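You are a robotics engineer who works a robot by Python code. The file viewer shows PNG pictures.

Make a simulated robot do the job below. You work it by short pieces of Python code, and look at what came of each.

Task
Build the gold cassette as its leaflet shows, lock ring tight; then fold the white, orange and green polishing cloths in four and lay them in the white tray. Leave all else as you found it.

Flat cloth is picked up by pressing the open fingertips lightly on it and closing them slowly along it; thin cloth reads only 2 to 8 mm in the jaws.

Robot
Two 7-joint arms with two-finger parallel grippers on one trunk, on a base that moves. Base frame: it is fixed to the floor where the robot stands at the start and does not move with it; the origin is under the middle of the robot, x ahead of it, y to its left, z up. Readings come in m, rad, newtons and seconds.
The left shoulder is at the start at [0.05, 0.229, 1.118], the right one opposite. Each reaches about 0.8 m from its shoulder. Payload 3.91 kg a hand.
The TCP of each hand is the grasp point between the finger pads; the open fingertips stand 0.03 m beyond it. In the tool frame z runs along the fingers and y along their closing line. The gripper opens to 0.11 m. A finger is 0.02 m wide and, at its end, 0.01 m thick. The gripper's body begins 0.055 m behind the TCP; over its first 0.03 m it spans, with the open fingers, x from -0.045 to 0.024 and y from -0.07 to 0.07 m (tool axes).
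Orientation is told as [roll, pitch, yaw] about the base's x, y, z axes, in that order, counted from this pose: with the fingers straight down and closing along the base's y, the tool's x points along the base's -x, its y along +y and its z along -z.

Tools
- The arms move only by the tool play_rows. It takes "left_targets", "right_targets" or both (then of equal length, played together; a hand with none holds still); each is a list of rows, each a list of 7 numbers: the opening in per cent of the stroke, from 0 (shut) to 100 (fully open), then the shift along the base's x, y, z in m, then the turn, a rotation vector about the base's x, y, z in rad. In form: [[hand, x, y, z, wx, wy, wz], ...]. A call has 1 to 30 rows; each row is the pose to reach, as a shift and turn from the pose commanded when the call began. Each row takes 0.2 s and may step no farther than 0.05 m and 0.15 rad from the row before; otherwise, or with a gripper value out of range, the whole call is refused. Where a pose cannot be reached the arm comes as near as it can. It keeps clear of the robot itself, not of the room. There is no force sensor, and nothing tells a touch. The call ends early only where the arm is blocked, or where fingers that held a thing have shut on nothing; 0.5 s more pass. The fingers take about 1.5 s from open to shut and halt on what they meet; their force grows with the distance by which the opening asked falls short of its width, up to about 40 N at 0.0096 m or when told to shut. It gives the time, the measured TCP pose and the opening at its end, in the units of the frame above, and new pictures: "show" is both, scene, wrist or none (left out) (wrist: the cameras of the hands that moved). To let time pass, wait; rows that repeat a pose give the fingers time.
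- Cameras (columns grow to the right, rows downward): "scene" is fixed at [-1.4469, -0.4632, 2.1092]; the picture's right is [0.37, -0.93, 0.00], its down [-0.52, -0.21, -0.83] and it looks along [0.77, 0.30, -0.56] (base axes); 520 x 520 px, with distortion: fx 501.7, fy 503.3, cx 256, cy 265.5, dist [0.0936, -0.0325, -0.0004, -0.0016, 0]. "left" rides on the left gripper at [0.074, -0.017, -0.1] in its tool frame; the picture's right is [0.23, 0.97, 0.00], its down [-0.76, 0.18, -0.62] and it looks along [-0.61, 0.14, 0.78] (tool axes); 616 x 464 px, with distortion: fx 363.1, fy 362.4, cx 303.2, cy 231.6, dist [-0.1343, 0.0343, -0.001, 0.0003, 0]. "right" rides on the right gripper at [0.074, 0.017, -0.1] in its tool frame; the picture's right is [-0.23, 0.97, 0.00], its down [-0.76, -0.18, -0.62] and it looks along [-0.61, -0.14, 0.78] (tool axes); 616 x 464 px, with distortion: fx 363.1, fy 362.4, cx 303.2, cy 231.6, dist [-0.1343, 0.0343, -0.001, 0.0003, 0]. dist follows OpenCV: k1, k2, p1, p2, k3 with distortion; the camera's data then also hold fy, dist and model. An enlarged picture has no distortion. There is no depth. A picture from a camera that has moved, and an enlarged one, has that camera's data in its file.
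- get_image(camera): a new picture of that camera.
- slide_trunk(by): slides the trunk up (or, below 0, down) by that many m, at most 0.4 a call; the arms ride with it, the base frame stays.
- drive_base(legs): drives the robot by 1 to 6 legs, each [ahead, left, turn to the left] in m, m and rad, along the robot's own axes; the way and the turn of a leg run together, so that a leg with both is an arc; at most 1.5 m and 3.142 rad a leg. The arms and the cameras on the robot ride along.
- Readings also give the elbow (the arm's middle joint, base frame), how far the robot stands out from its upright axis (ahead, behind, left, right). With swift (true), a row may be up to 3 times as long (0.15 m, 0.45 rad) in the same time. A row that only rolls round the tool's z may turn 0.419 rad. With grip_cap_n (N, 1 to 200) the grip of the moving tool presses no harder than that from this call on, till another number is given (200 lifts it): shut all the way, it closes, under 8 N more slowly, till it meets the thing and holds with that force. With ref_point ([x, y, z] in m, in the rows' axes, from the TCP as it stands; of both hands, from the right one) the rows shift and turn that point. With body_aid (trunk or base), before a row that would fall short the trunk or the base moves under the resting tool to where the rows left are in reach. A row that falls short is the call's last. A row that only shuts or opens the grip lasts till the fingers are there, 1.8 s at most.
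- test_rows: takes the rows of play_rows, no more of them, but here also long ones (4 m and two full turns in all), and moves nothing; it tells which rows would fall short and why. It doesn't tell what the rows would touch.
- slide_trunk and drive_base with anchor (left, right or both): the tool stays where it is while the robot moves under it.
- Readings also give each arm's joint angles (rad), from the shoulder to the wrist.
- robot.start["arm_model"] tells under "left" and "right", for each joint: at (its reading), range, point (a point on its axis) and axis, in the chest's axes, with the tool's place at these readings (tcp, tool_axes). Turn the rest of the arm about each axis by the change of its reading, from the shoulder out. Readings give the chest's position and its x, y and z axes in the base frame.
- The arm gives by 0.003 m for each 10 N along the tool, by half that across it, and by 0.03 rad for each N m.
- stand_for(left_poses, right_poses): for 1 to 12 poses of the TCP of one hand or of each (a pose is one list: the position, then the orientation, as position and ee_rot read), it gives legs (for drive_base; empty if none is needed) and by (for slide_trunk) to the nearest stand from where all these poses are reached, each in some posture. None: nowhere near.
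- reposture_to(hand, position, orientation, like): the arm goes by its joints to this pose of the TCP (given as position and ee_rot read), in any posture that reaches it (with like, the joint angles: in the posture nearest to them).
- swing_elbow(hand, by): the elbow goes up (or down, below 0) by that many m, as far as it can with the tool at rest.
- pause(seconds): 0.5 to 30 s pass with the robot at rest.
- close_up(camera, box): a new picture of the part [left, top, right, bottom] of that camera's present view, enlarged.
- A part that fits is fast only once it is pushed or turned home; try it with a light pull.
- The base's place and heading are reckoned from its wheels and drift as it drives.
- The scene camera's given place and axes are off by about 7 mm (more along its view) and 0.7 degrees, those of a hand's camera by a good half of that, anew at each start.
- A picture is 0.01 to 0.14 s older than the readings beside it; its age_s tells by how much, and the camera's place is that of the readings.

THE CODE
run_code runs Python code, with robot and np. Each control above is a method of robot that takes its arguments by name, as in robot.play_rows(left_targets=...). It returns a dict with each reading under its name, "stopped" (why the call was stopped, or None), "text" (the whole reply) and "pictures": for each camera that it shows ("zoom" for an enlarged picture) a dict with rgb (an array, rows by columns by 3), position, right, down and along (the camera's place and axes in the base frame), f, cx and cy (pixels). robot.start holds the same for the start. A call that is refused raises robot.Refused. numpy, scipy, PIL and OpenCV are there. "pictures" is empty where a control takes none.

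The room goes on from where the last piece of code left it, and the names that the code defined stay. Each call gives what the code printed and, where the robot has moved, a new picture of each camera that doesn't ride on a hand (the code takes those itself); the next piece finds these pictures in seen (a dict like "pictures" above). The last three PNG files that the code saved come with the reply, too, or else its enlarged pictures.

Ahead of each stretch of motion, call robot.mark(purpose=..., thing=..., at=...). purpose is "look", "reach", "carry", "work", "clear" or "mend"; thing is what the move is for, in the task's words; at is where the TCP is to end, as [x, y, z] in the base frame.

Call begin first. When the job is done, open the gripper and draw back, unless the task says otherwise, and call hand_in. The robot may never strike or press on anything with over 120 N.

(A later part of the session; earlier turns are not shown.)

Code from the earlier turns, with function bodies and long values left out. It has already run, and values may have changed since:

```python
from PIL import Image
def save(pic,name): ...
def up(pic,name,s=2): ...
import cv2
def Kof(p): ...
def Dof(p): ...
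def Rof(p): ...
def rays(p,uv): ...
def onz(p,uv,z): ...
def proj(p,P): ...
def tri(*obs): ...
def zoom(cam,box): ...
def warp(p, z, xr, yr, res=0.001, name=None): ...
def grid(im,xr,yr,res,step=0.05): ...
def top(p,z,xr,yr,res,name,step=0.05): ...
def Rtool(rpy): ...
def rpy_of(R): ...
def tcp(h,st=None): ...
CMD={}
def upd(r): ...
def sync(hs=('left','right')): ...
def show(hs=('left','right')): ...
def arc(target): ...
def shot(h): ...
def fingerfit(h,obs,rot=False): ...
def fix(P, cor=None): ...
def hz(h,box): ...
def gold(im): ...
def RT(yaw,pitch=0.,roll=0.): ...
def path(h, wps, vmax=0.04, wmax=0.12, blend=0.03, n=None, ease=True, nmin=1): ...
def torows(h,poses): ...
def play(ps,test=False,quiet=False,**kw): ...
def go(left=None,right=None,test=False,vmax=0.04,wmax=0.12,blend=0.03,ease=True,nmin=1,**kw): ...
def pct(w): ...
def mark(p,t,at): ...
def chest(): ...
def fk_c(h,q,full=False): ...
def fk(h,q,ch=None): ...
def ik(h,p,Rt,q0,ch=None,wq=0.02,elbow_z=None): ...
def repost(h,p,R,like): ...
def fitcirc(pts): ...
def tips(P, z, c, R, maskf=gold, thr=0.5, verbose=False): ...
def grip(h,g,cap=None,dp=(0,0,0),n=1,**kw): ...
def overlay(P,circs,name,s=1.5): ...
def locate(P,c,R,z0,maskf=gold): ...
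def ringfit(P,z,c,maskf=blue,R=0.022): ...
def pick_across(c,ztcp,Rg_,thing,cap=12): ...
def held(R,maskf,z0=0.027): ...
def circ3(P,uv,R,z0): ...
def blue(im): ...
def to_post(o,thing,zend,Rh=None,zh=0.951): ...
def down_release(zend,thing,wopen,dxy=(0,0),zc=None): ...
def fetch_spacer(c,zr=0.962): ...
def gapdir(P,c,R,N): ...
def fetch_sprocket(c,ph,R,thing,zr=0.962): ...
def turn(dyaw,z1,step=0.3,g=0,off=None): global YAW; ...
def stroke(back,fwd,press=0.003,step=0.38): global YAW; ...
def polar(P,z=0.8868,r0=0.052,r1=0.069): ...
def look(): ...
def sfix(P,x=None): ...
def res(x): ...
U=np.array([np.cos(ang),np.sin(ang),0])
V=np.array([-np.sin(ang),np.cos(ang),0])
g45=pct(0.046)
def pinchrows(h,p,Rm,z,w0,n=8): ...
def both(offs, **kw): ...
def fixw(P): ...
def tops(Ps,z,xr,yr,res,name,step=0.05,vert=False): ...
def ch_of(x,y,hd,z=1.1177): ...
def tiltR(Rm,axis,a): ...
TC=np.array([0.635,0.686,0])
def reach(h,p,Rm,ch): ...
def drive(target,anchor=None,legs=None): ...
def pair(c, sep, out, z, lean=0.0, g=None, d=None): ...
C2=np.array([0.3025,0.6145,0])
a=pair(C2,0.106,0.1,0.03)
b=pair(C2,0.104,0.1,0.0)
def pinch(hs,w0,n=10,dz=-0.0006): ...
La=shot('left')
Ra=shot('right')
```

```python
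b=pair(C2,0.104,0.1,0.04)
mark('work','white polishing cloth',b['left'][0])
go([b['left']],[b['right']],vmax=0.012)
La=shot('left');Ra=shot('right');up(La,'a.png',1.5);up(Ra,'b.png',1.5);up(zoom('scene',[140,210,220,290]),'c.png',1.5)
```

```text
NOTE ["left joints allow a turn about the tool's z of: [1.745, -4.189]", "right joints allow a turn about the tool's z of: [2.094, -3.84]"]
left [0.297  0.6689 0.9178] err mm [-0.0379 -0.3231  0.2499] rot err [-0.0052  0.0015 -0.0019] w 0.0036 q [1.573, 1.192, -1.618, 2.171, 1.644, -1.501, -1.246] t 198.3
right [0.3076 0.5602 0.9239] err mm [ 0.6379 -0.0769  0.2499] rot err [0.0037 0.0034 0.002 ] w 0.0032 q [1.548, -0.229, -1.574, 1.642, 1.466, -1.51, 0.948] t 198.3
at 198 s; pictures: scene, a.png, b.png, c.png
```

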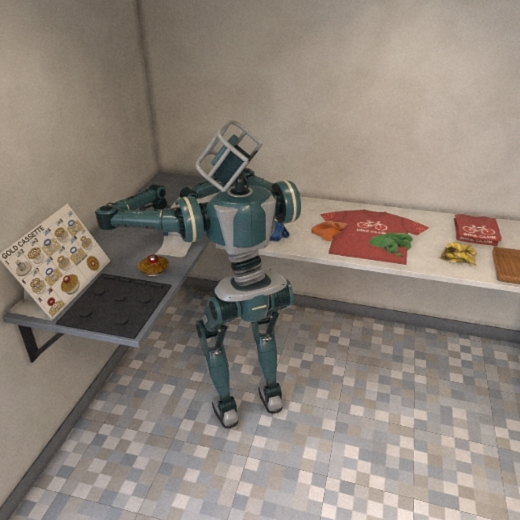

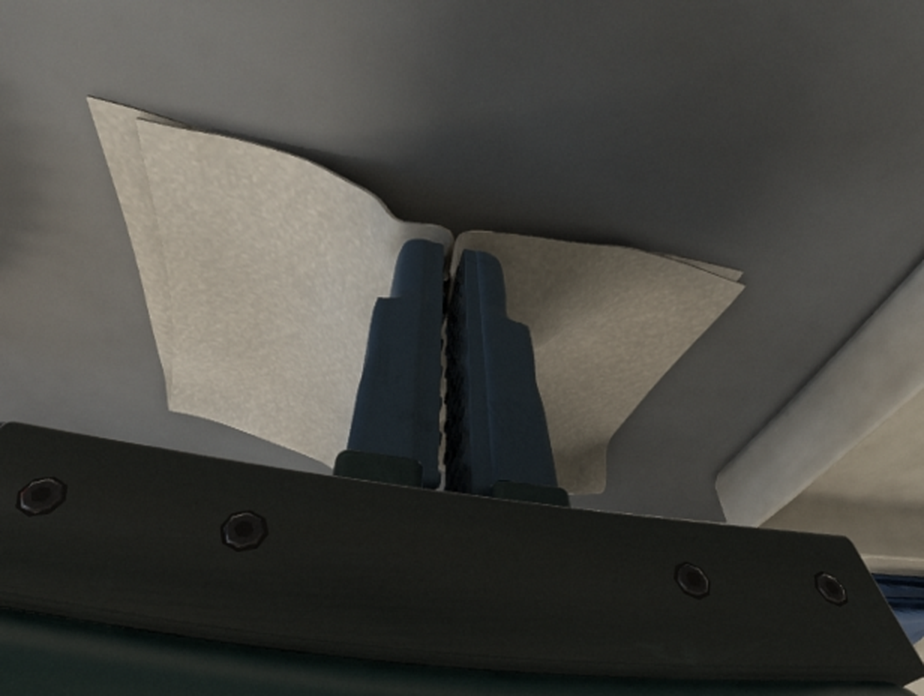

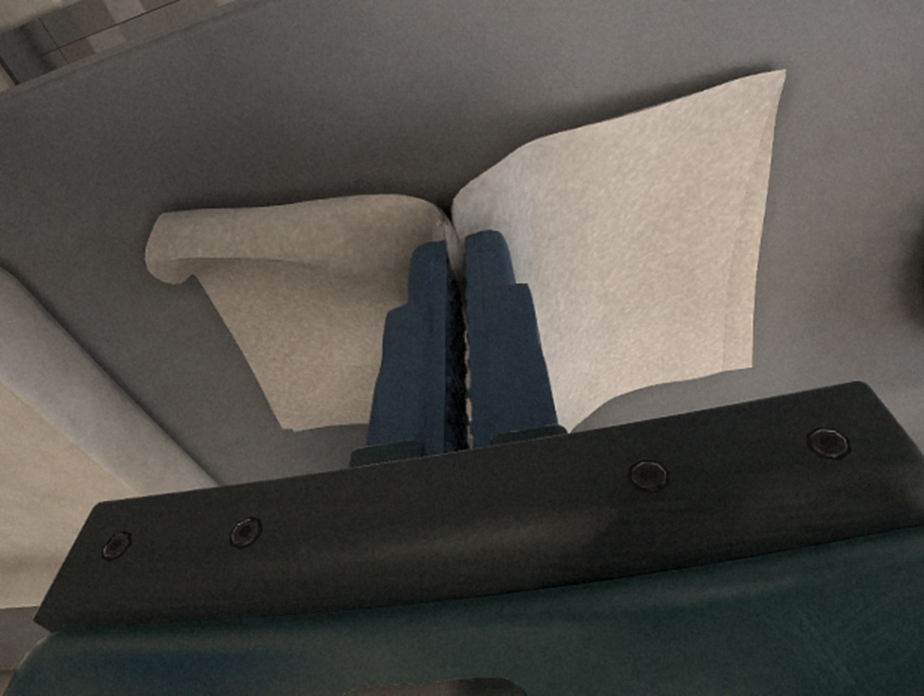

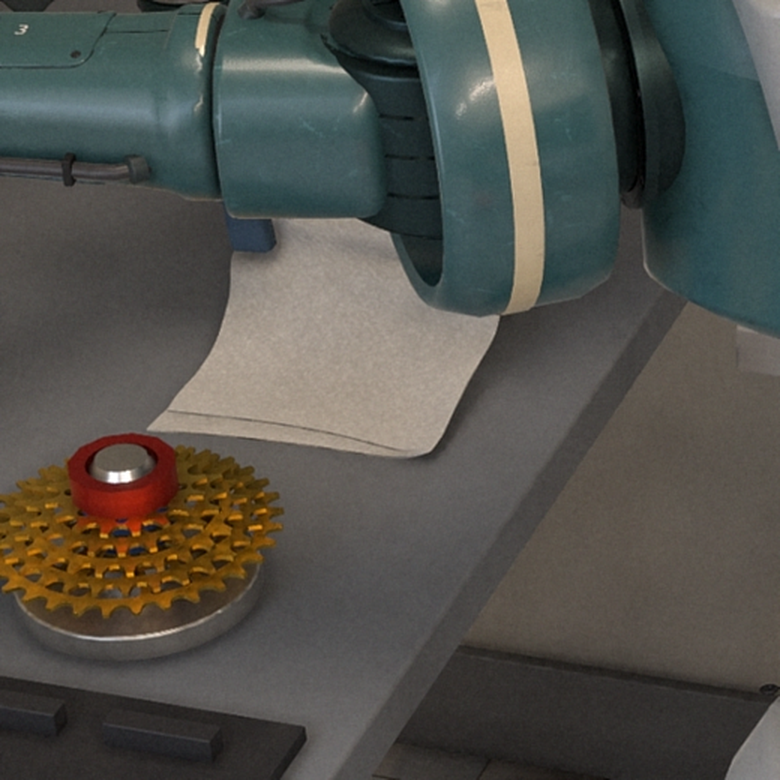

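```python
b1=pair(C2,0.104,0.1,0.14);b=pair(C2+0.04*U+0.02*V,0.104,0.1,0.2,lean=-0.1)
mark('work','white polishing cloth',b['left'][0])
go([b1['left'],b['left']],[b1['right'],b['right']],vmax=0.022)
La=shot('left');Ra=shot('right');up(La,'a.png',1.5);up(Ra,'b.png',1.5);up(zoom('scene',[140,190,240,290]),'c.png',1.5)
```

```text
NOTE ["left joints allow a turn about the tool's z of: [1.745, -4.363]", "right joints allow a turn about the tool's z of: [2.269, -3.665]"]
left [0.3324 0.6923 1.0778] err mm [ 0.5116 -0.501   0.399 ] rot err [ 0.0014  0.0016 -0.0008] w 0.0036 q [1.834, 1.07, -1.398, 1.948, 1.916, -1.77, -1.272] t 200.8
right [0.3417 0.5835 1.0839] err mm [-0.1126 -0.3548  0.399 ] rot err [0.0055 0.0001 0.0017] w 0.0032 q [1.922, -0.237, -1.389, 1.426, 1.752, -1.705, 0.77] t 200.8
at 202 s; pictures: scene, a.png, b.png, c.png
```

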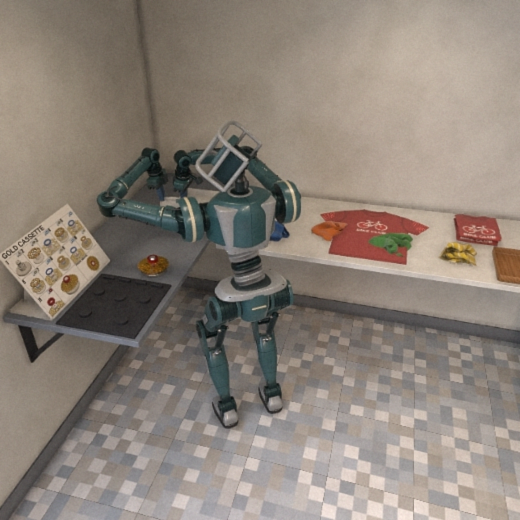

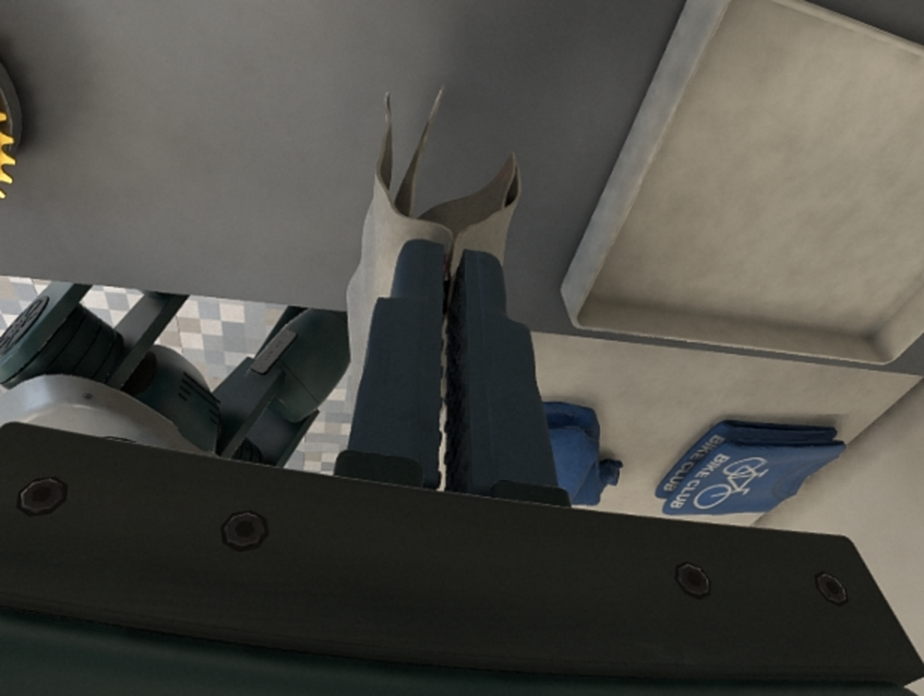

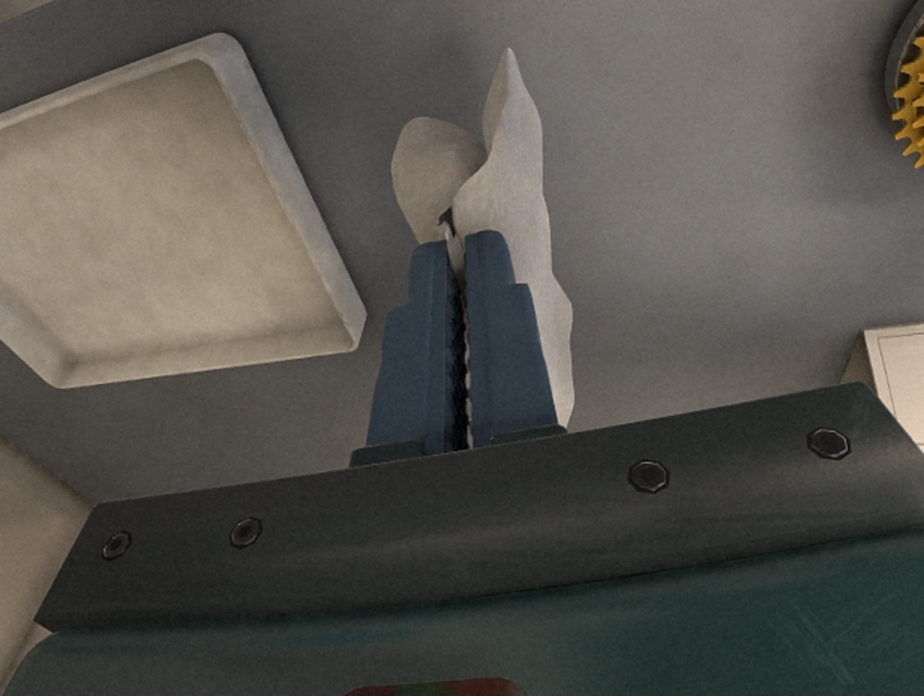

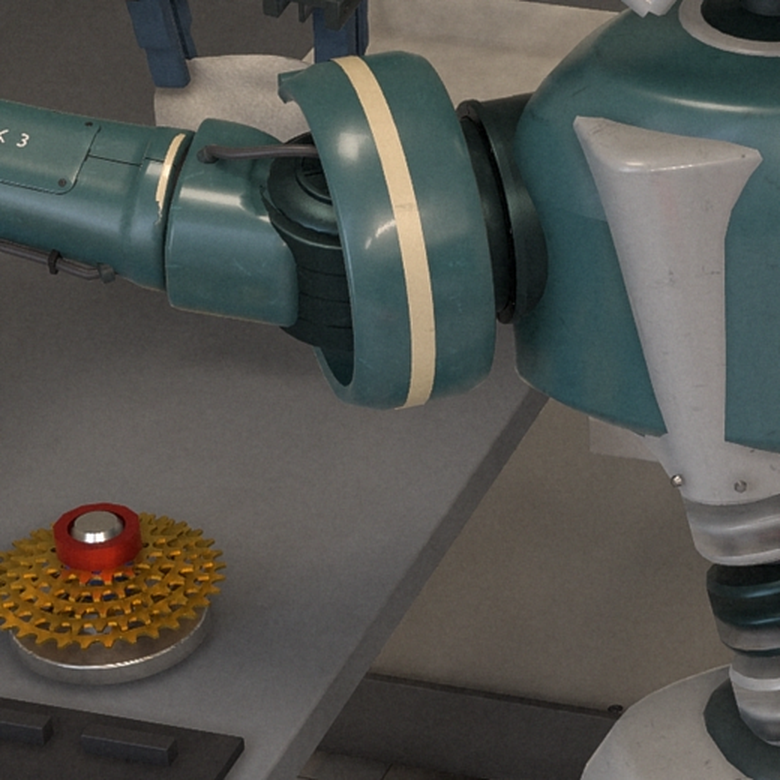

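```python
mark('carry','white polishing cloth',TC+0.05*V+[0,0,0.9])
r=drive((0.248,0.268,np.radians(39)))
def pairseq(seq,c0,sep=0.104,out=0.1):
    L=[];R=[]
    for s_ in seq:
        w=pair(c0+s_[0]*U,sep,out,s_[1],lean=s_[2],g=s_[3] if len(s_)>3 else None);L.append(w['left']);R.append(w['right'])
    return L,R
L,R=pairseq([(-0.1,0.21,-0.3),(0.06,0.205,-0.5),(0.115,0.19,-0.55)],TC)
L2,R2=pairseq([(0.115,0.152,-0.55),(0.05,0.08,-0.45),(-0.01,0.025,-0.33),(-0.03,0.016,-0.33)],TC)
go(L+L2,R+R2,test=True)
```

```text
[[0.04451727427651412, -0.0057208830135282735, -0.06532159172221152]] []
left [0.3983 0.7084 1.0772] [ 0.099 -0.098 -1.546] w 0.0036 q [1.834, 1.072, -1.4, 1.948, 1.916, -1.77, -1.272] el [0.1001, 0.7781, 1.1652]
right [0.4009 0.5992 1.0834] [-0.099 -0.105  1.616] w 0.0032 q [1.922, -0.237, -1.388, 1.428, 1.751, -1.705, 0.77] el [0.588, 0.3649, 1.2241]
t 203.5 base [0.2463, 0.2635, 0.684] chest [0.2485, 0.2646, 1.1186] stopped None
every row is in reach
at 204 s; pictures: scene
```

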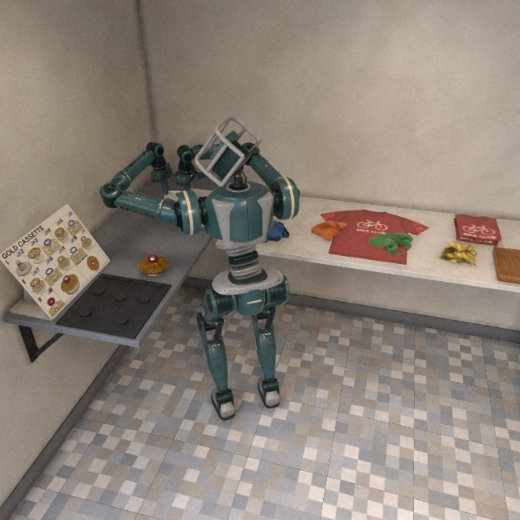

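```python
go(L,R,vmax=0.03)
La=shot('left');Ra=shot('right');up(La,'a.png',1.5);up(Ra,'b.png',1.5)
tops([La,Ra],0.882,(0.42,0.86),(0.52,0.86),0.0006,'c.png',0.02)
```

```text
NOTE ["left joints allow a turn about the tool's z of: [1.396, -4.538]", "right joints allow a turn about the tool's z of: [3.142, -2.967]"]
left [0.7279 0.7504 1.063 ] err mm [-0.5442 -0.1952 -0.148 ] rot err [ 0.0012  0.0013 -0.0034] w 0.0036 q [1.684, 0.26, -1.391, 0.843, 1.618, -1.251, -1.606] t 209.5
right [0.7382 0.6417 1.0694] err mm [-0.1683  0.0509  0.152 ] rot err [ 0.0019 -0.0005  0.0013] w 0.0032 q [1.862, 0.037, -1.681, 1.047, 1.321, -1.529, -0.019] t 209.5
at 210 s; pictures: scene, a.png, b.png, c.png
```

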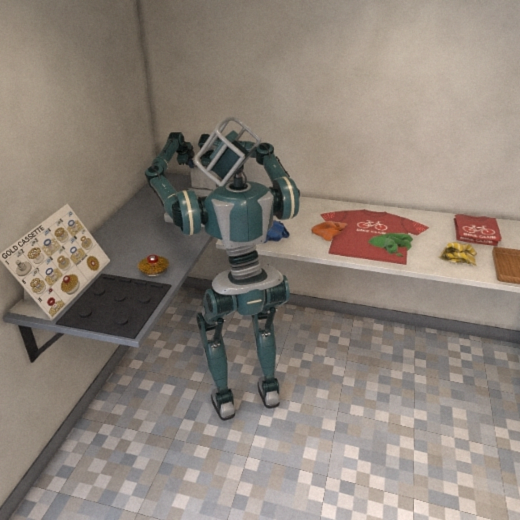

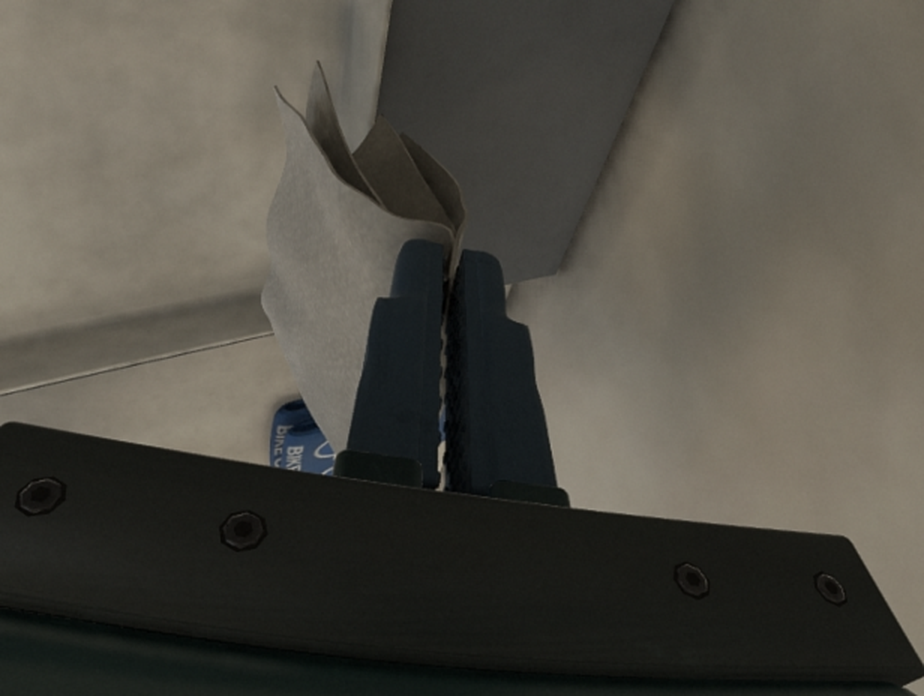

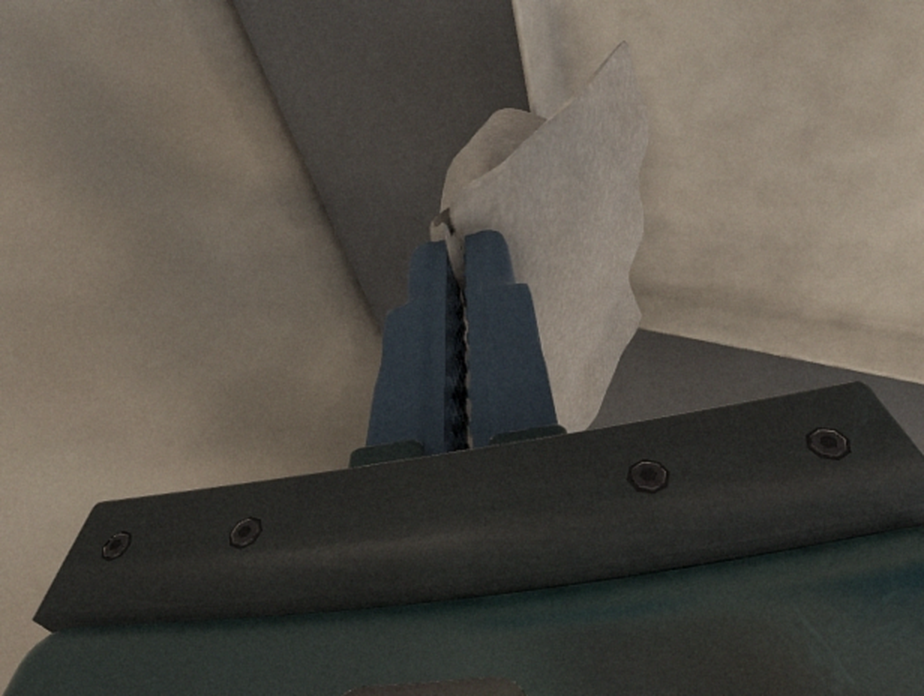

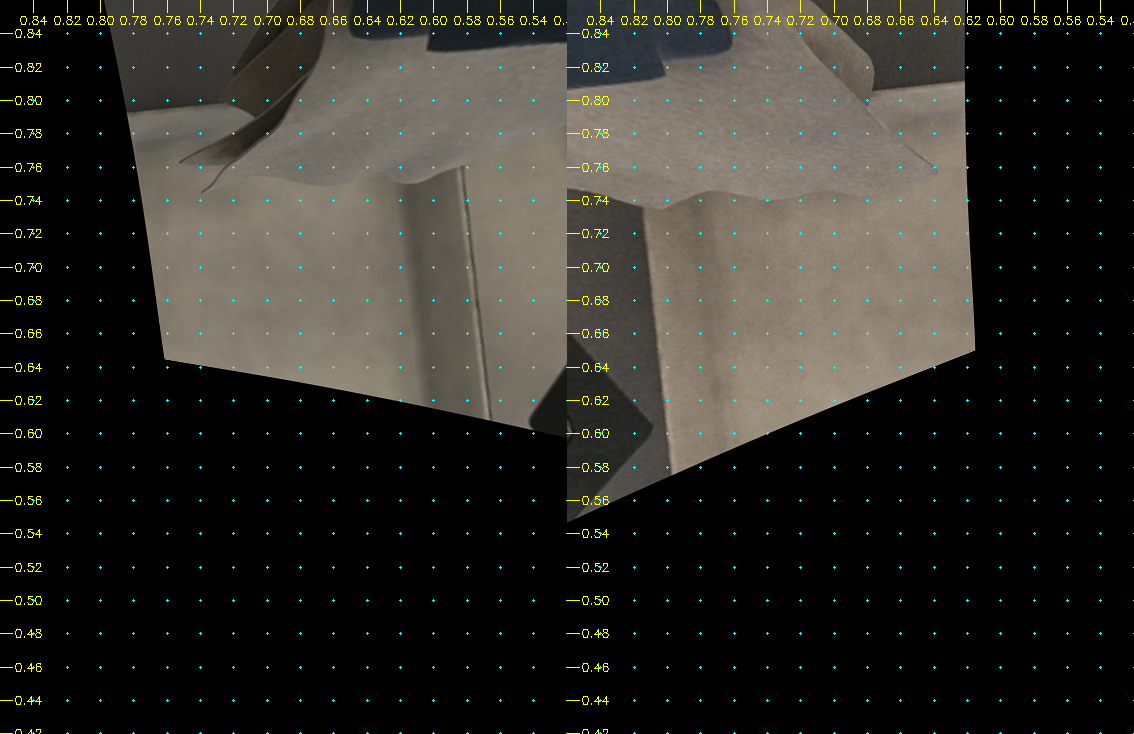

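```python
L2,R2=pairseq([(0.108,0.150,-0.55),(0.045,0.082,-0.47),(-0.012,0.028,-0.38),(-0.033,0.018,-0.38)],TC)
mark('carry','white polishing cloth',L2[-1][0])
go(L2,R2,vmax=0.018,blend=0.012)
La=shot('left');Ra=shot('right');up(La,'a.png',1.5);up(Ra,'b.png',1.5)
```

```text
NOTE ["left joints allow a turn about the tool's z of: [1.571, -4.363]", "right joints allow a turn about the tool's z of: [3.316, -3.491]"]
left [0.5854 0.7362 0.894 ] err mm [-0.2838 -0.1459  0.5792] rot err [ 0.0003 -0.0072 -0.0028] w 0.0036 q [1.45, 0.717, -1.55, 1.553, 1.484, -1.11, -1.339] t 214.1
right [0.5946 0.6275 0.8997] err mm [-1.008   0.1003  0.1792] rot err [-0.0008 -0.0074  0.0049] w 0.0032 q [1.623, -0.028, -1.775, 1.388, 1.265, -1.454, 0.454] t 214.1
at 214 s; pictures: scene, a.png, b.png
```

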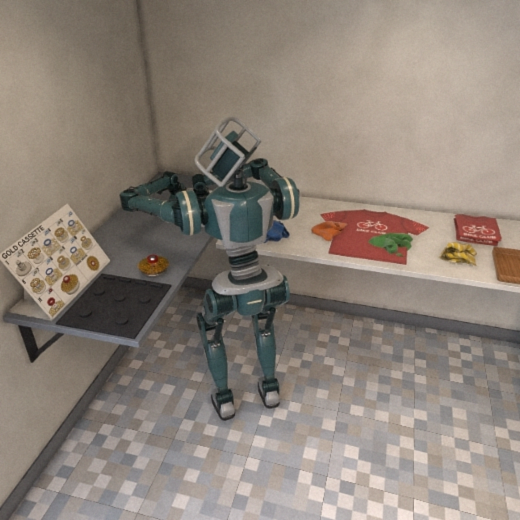

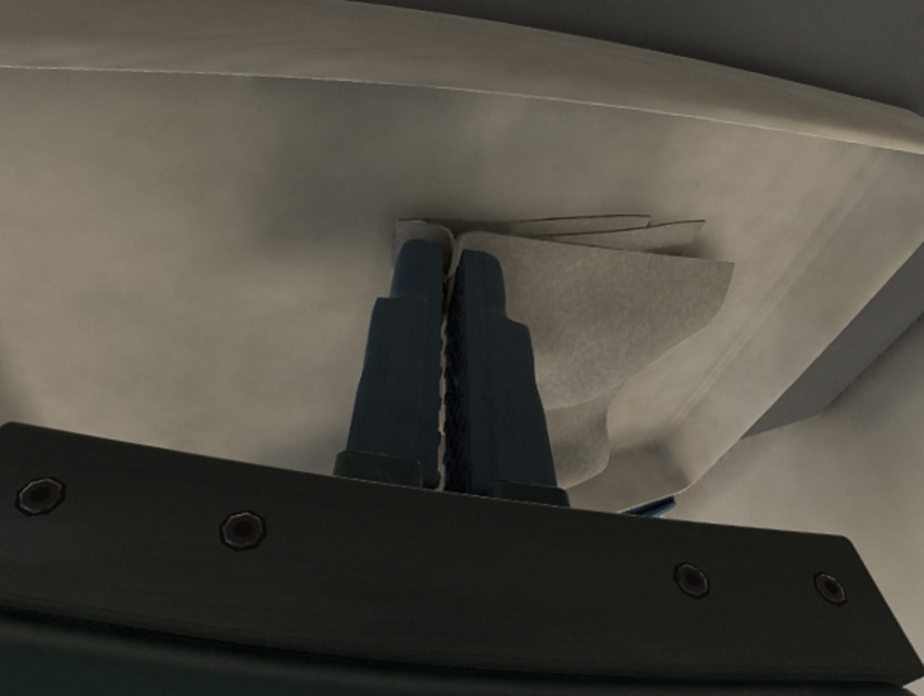

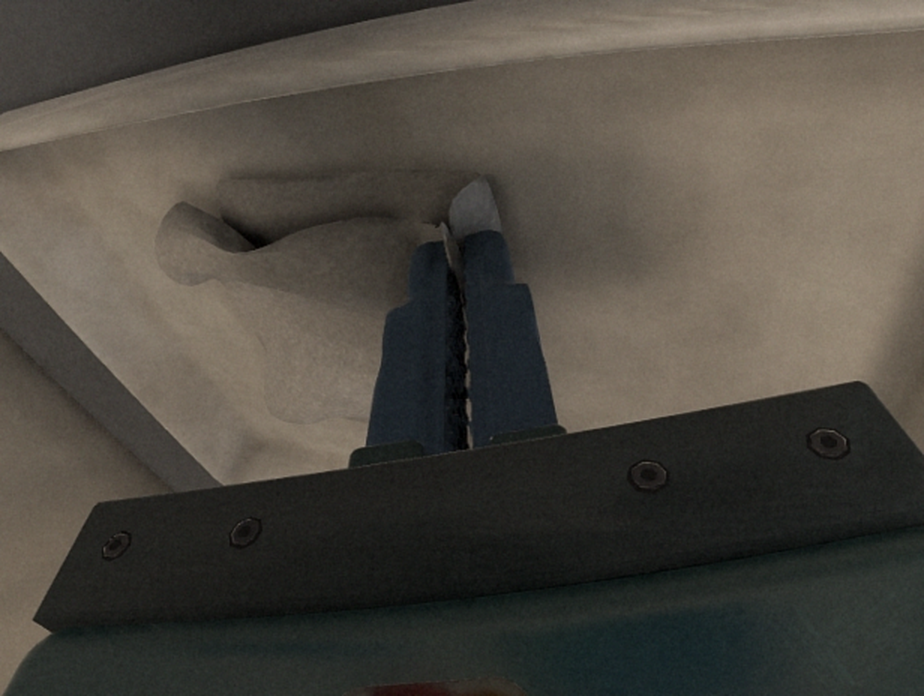

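```python
def release_pair(c0,u0,z0,lean0,zend=0.15,sep=0.104):
    ps={'left':[],'right':[]}
    for du,dz,ln,w,ds in [(-0.001,0.001,1,0.014,0),(-0.005,0.002,1,0.028,0),(-0.010,0.004,1,0.042,0),(-0.014,0.009,0.95,0.052,0),(-0.014,0.022,0.85,0.055,0),(-0.008,0.05,0.65,0.06,0.005),(0.005,0.085,0.45,0.07,0.012),(0.025,0.115,0.3,0.08,0.02),(0.04,0.135,0.2,0.09,0.026)]:
        W=pair(c0+(u0+du)*U,sep+ds,0.1,z0+dz,lean=lean0*ln,g=pct(w))
        for h in ps: ps[h].append(W[h])
    play(ps)
mark('clear','white polishing cloth',TC+0.06*V+[0,0,1.03])
release_pair(TC,-0.033,0.018,-0.38)
La=shot('left');Ra=shot('right');up(La,'a.png',1.5);up(Ra,'b.png',1.5)
tops([La,Ra],0.858,(0.50,0.84),(0.54,0.84),0.0005,'c.png',0.02)
```

```text
NOTE ["left joints allow a turn about the tool's z of: [1.396, -4.538]", "right joints allow a turn about the tool's z of: [2.967, -2.967]"]
left [0.6325 0.7545 1.0305] err mm [-0.4569  0.3711  0.036 ] rot err [ 0.0038 -0.0003  0.002 ] w 0.09 q [1.728, 0.314, -1.515, 0.885, 1.719, -1.669, -1.564] t 216.8
right [0.6451 0.6194 1.0369] err mm [-0.3634  0.0887  0.336 ] rot err [-0.0036 -0.001   0.001 ] w 0.0901 q [1.756, 0.086, -1.496, 1.159, 1.618, -1.637, 0.087] t 216.8
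at 217 s; pictures: scene, a.png, b.png, c.png
```

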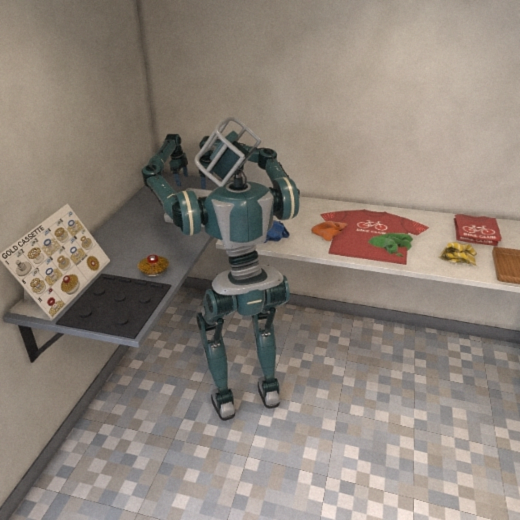

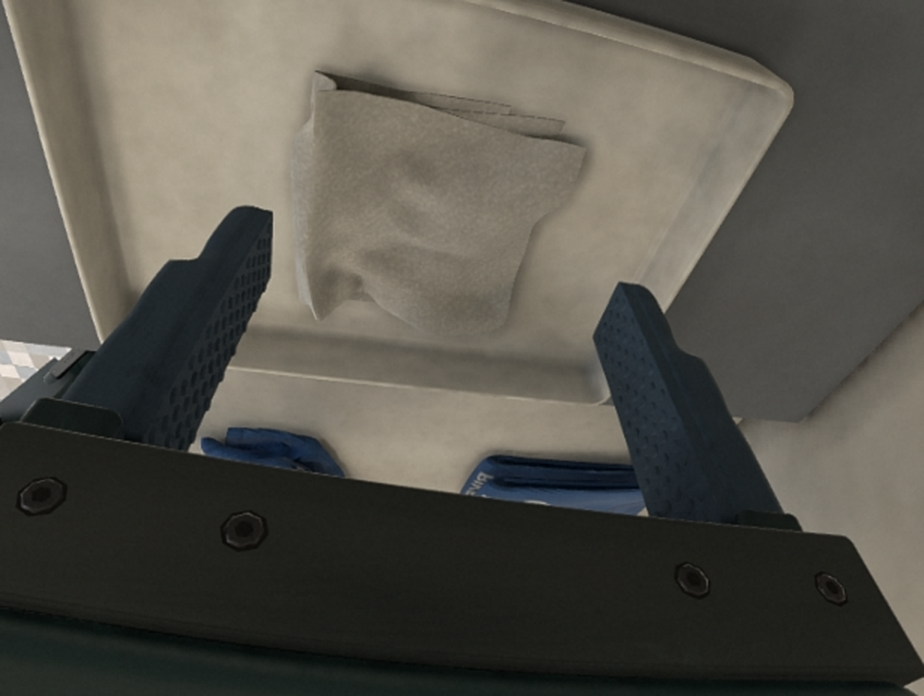

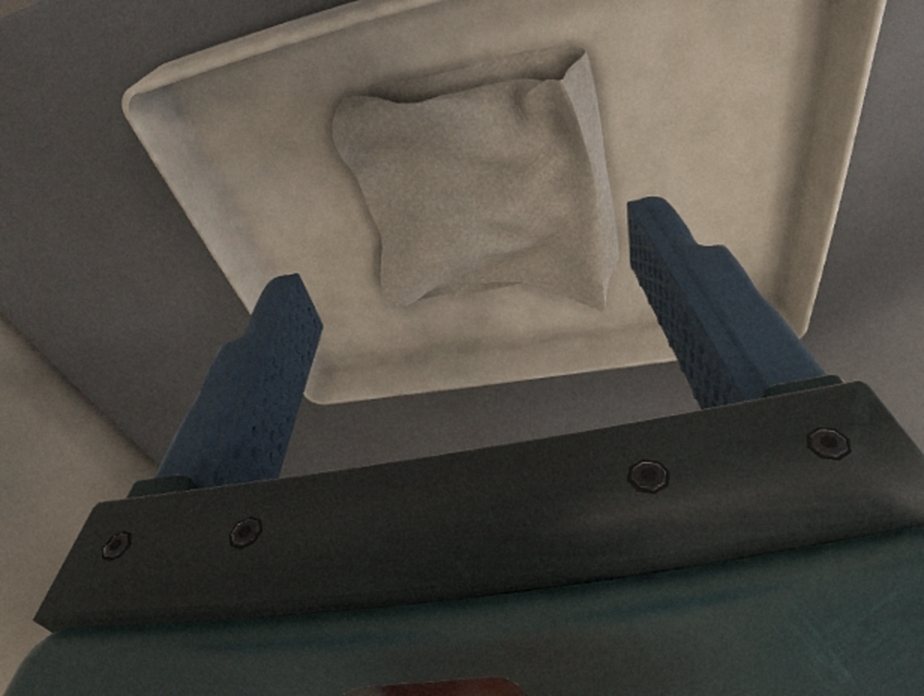

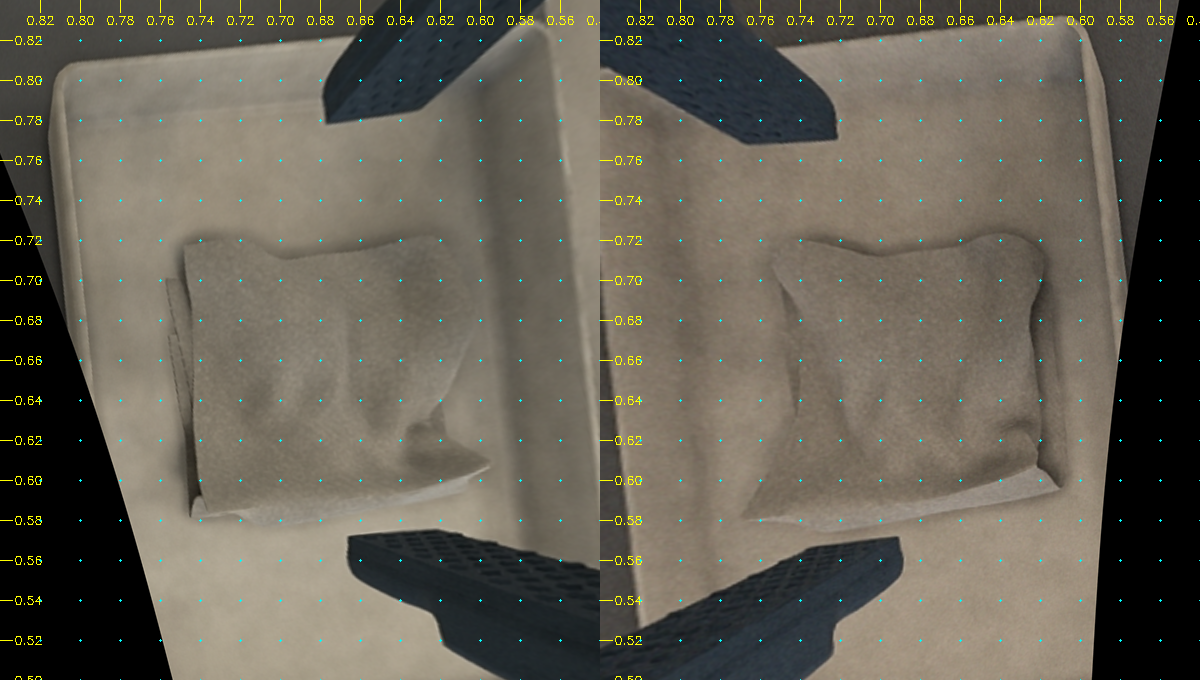

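```python
Zo=zoom('scene',[305,210,355,250]);Zg=zoom('scene',[364,222,418,265]);up(Zo,'a.png',2);up(Zg,'b.png',2)
Sx=zoom('scene',[290,190,450,290]);top(sfix(Sx),0.812,(0.45,1.1),(-0.5,0.2),0.0007,'c.png',0.05)
```

```text
at 217 s; pictures: a.png, b.png, c.png
```

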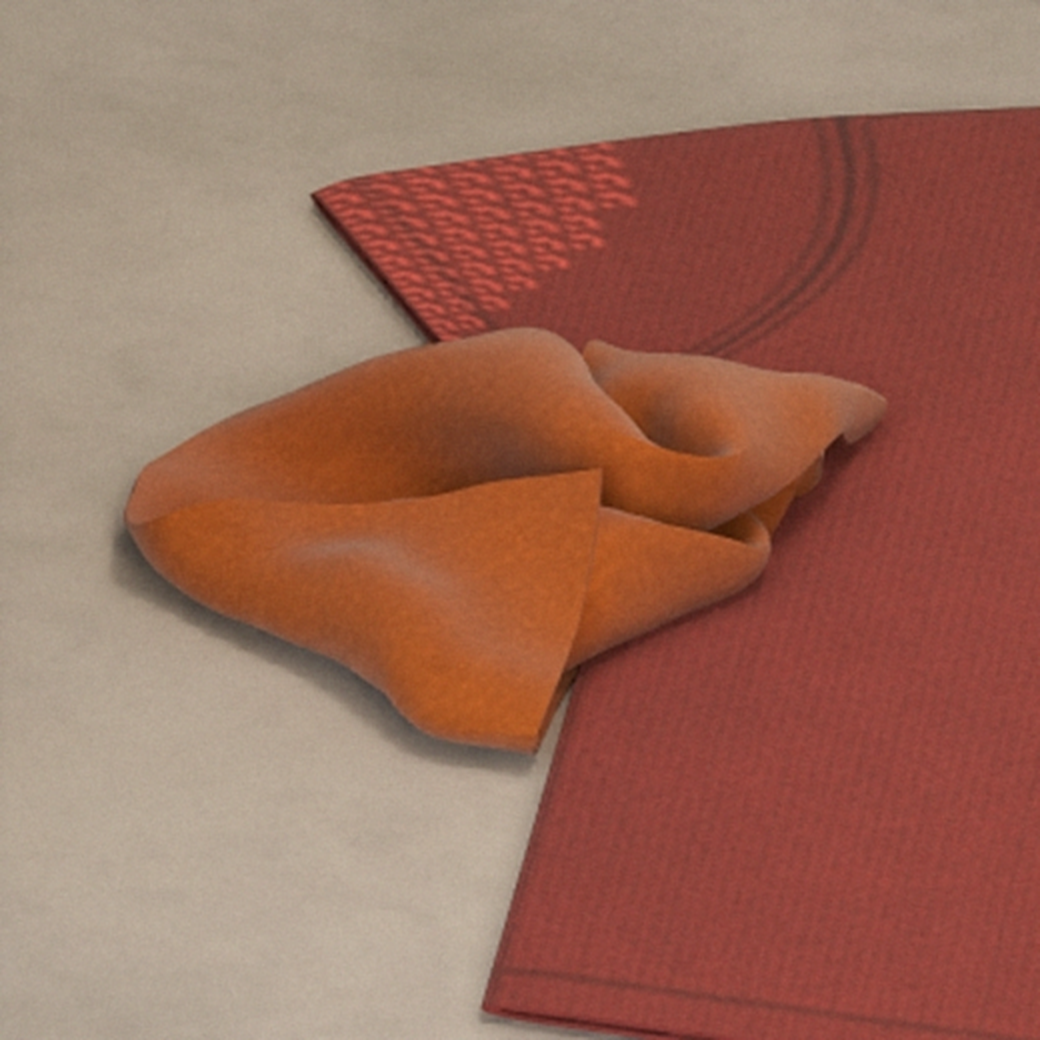

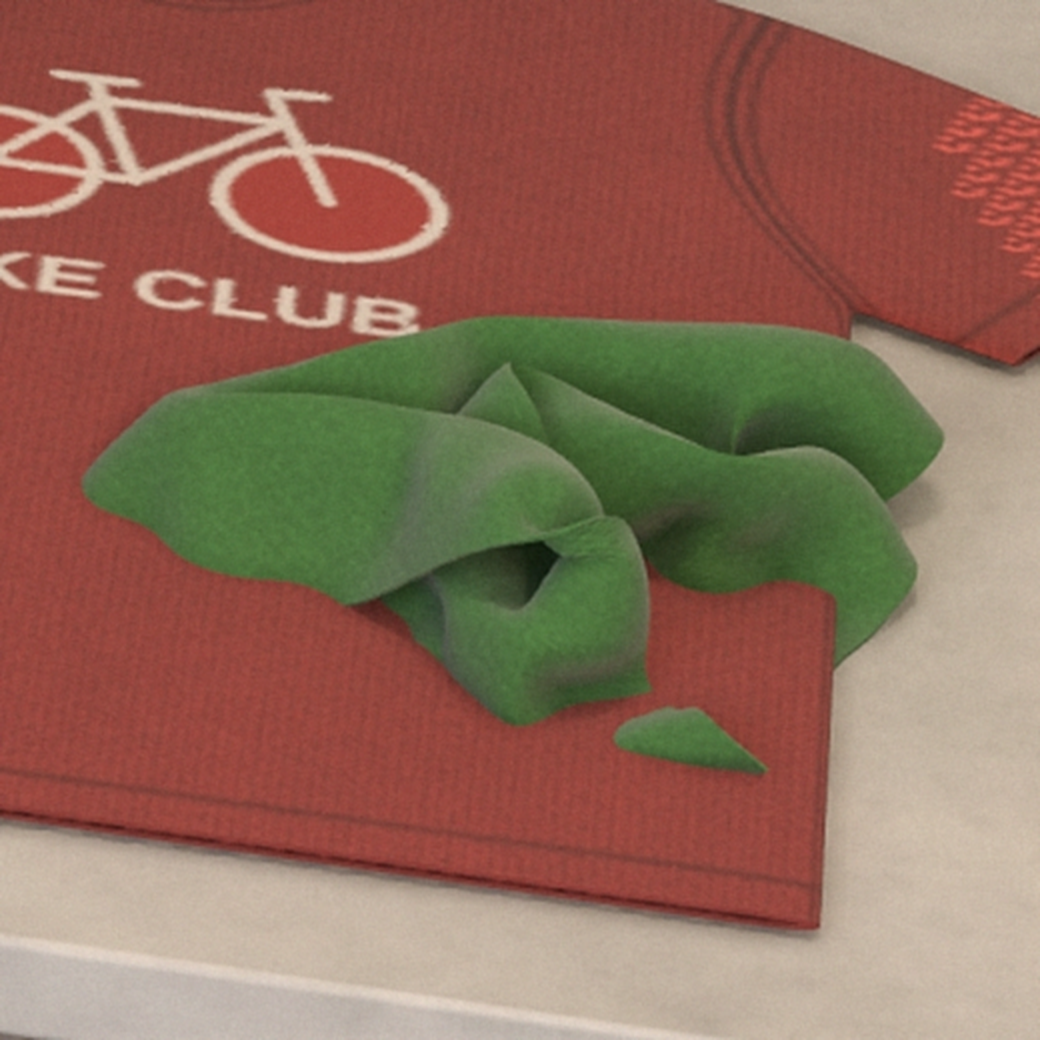

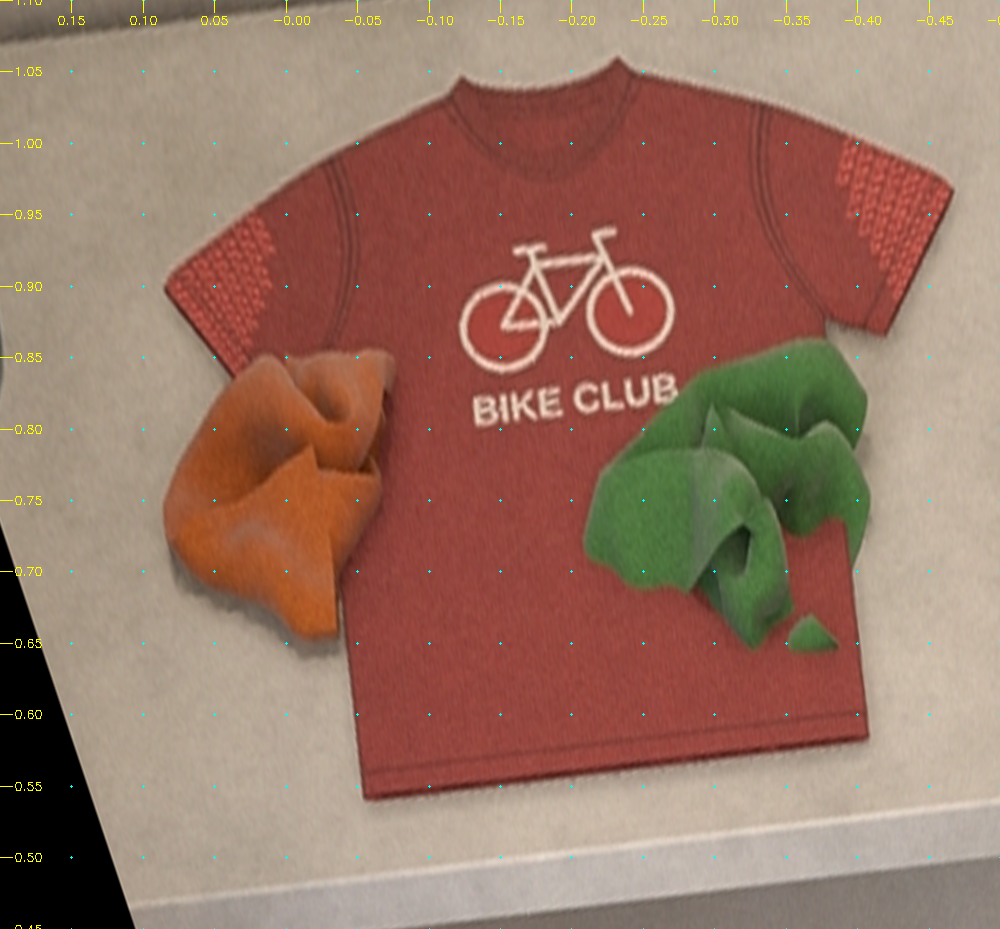

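```python
wr=[((0.70,0.33,1.06),RT(1.3)),((0.70,0.05,1.04),RT(0.7)),((0.685,-0.04,1.0),RT(0.6),pct(0.056))]
go(right=wr,test=True)
mark('reach','orange polishing cloth',(0.72,-0.01,0.87))
go(right=wr,vmax=0.045)
Ro1=shot('right');up(Ro1,'a.png',1.5)
u=proj(fix(Ro1),np.array([0.72,0.0,0.83]));Ro1z=hz('right',[u[0]-170,max(0,u[1]-127),u[0]+170,max(0,u[1]-127)+255]);up(Ro1z,'b.png',1.5)
```

```text
every row is in reach
NOTE ["right joints allow a turn about the tool's z of: [3.142, -2.967]"]
right [ 0.6842 -0.0407  1.0005] err mm [-0.8 -0.7  0.5] rot err [0.0017 0.0011 0.    ] w 0.0563 q [1.504, 2.321, -1.281, 2.218, 1.758, -1.735, 0.0] t 220.8
at 221 s; pictures: scene, a.png, b.png
```

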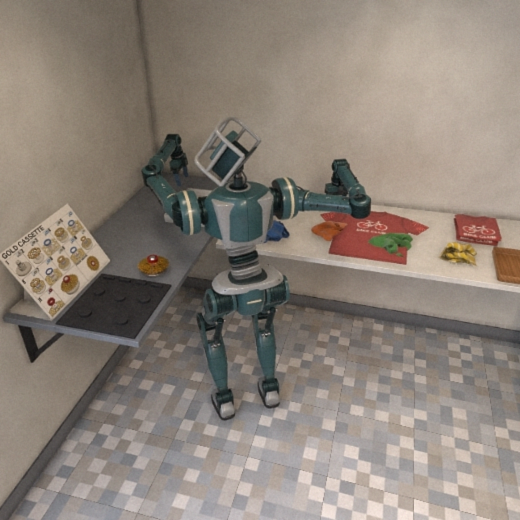

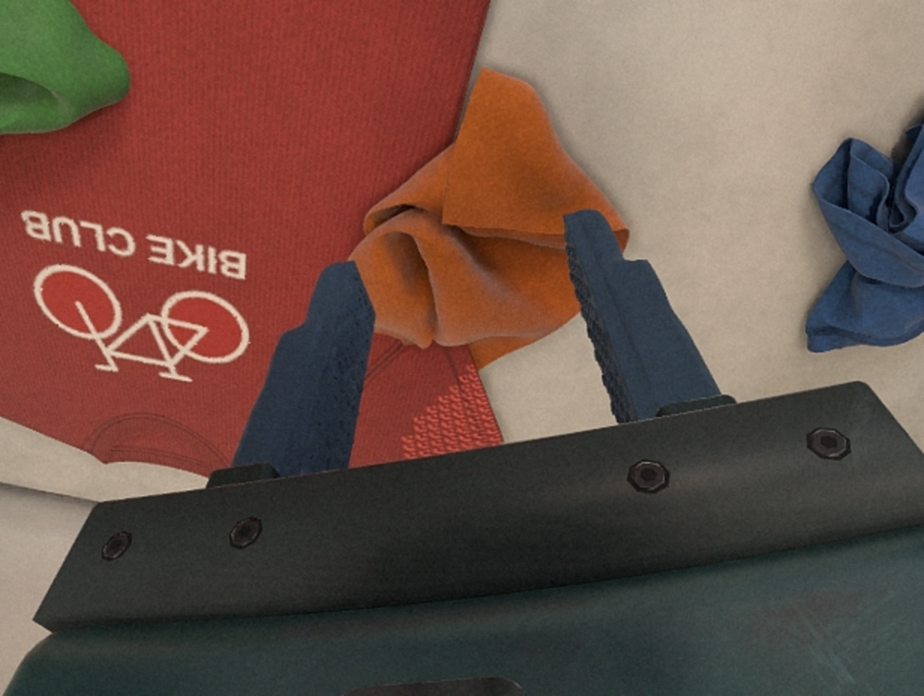

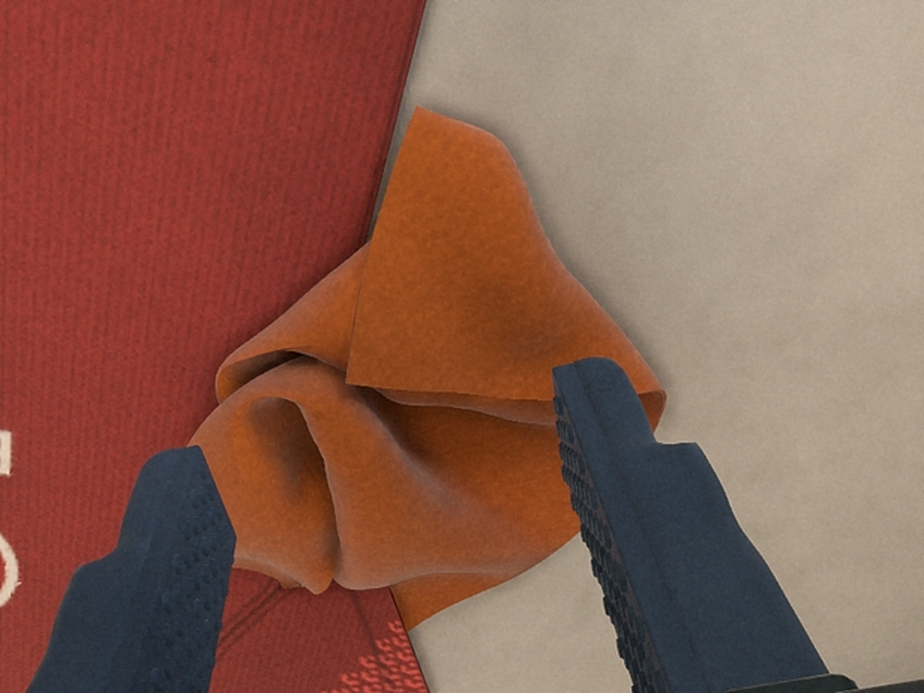

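```python
So=sfix(Zo);Rq=fix(Ro1z)
for n,a,b in (('corner',(600,469),(347,383)),('near end',(537,750),(418,107)),('loop',(768,545),(217,385)),('left tip',(128,517),(664,396)),('peak2',(597,342),(322,590)),('edge cross',(600,507),(352,330))):
    print(n,tri((So,np.array(a)/2),(Rq,np.array(b)/1.5)))
print('shirt B',tri((sfix(Zg),np.array((52,73))/2),(fix(Ro1),np.array((192,380))/1.5)), tri((sfix(Zg),np.array((333,205))/2),(fix(Ro1),np.array((62,277))/1.5)))
Zo2=hz('right',[270,100,370,175]);up(Zo2,'a.png',1.5)
```

```text
corner (array([ 0.7304, -0.0313,  0.8453]), array([0.0007, 0.0007]))
near end (array([ 0.6587, -0.0371,  0.8088]), array([0.0001, 0.0001]))
loop (array([ 0.76  , -0.068 ,  0.8164]), array([0.0005, 0.0005]))
left tip (array([0.7089, 0.077 , 0.8186]), array([0.002, 0.002]))
peak2 (array([ 0.824 , -0.0079,  0.8264]), array([0.0002, 0.0002]))
edge cross (array([ 0.7144, -0.0355,  0.8444]), array([0.0007, 0.0007]))
shirt B (array([ 0.9332, -0.1587,  0.8066]), array([0., 0.])) (array([ 0.8582, -0.2442,  0.823 ]), array([0.0015, 0.0015]))
at 221 s; pictures: a.png
```

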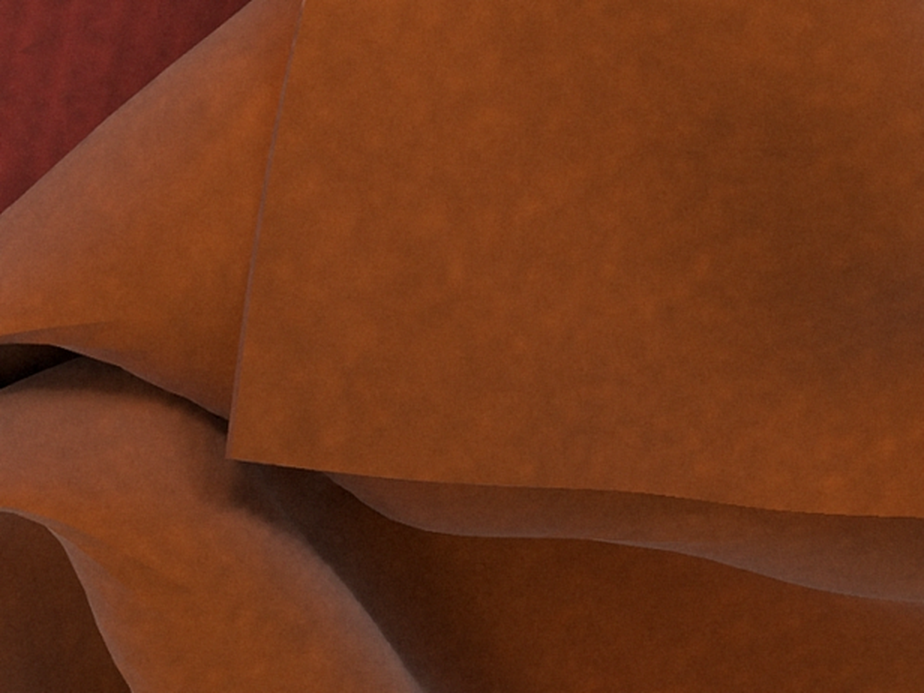

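```python
go(right=[((0.716,-0.022,0.915),RT(-0.56),pct(0.058))],vmax=0.035,wmax=0.14)
Ro2=shot('right');up(Ro2,'a.png',1.5)
u=proj(fix(Ro2),np.array([0.72,-0.015,0.84]));Ro2z=hz('right',[u[0]-140,max(0,u[1]-105),u[0]+140,max(0,u[1]-105)+210]);up(Ro2z,'b.png',1.5)
from scipy.ndimage import uniform_filter,gaussian_filter
def sweep(Ps,xr,yr,zs,res=0.0005,win=15):
    sc=[]
    for z in zs:
        I=[]
        for P in Ps:
            g=warp(P,z,xr,yr,res).astype(float).sum(2);g=np.log(g+20);g=gaussian_filter(g,0.8)-gaussian_filter(g,4);I.append(g)
        a,b=I;s=uniform_filter(a*b,win)/np.sqrt(uniform_filter(a*a,win)*uniform_filter(b*b,win)+1e-12);sc.append(s)
    sc=np.array(sc);sc=gaussian_filter(sc,(0.5,2,2));return np.array(zs)[sc.argmax(0)],sc.max(0)
print(tri((fix(Ro1z),np.array((347,383))/1.5),(So,np.array((600,469))/2)))
xr=(0.66,0.79);yr=(-0.09,0.05)
Zm,Q=sweep([fix(Ro1z),fix(Ro2z)],xr,yr,np.arange(0.80,0.865,0.0007))
def showZ(Zm,Q,z0,z1,xr,yr,res,name,thr=0.45,s=3):
    c=cv2.applyColorMap((np.clip((Zm-z0)/(z1-z0),0,1)*255).astype(np.uint8),cv2.COLORMAP_JET)[...,::-1].copy();c[Q<thr]=0
    c=cv2.resize(c,None,fx=s,fy=s,interpolation=cv2.INTER_NEAREST)
    for i in range(10,Zm.shape[0],20):
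        for j in range(10,Zm.shape[1],24):
            if Q[i,j]>thr: cv2.putText(c,'%d'%round(Zm[i,j]*1000),(j*s-12,i*s+4),0,0.4,(255,255,255) if abs((Zm[i,j]-z0)/(z1-z0)-0.55)>0.25 else (0,0,0),1)
    Image.fromarray(grid(c,xr,yr,res/s,0.02)).save(name)
showZ(Zm,Q,0.80,0.86,xr,yr,0.0005,'c.png')
```

```text
NOTE ["right joints allow a turn about the tool's z of: [1.745, -4.189]"]
right [ 0.7154 -0.0219  0.9148] err mm [-0.6  0.1 -0.2] rot err [-0.0006  0.0028 -0.002 ] w 0.0563 q [1.426, 2.201, -1.552, 2.18, 1.585, -1.443, 1.223] t 223.2
(array([ 0.7304, -0.0313,  0.8453]), array([0.0007, 0.0007]))
at 223 s; pictures: scene, a.png, b.png, c.png
```

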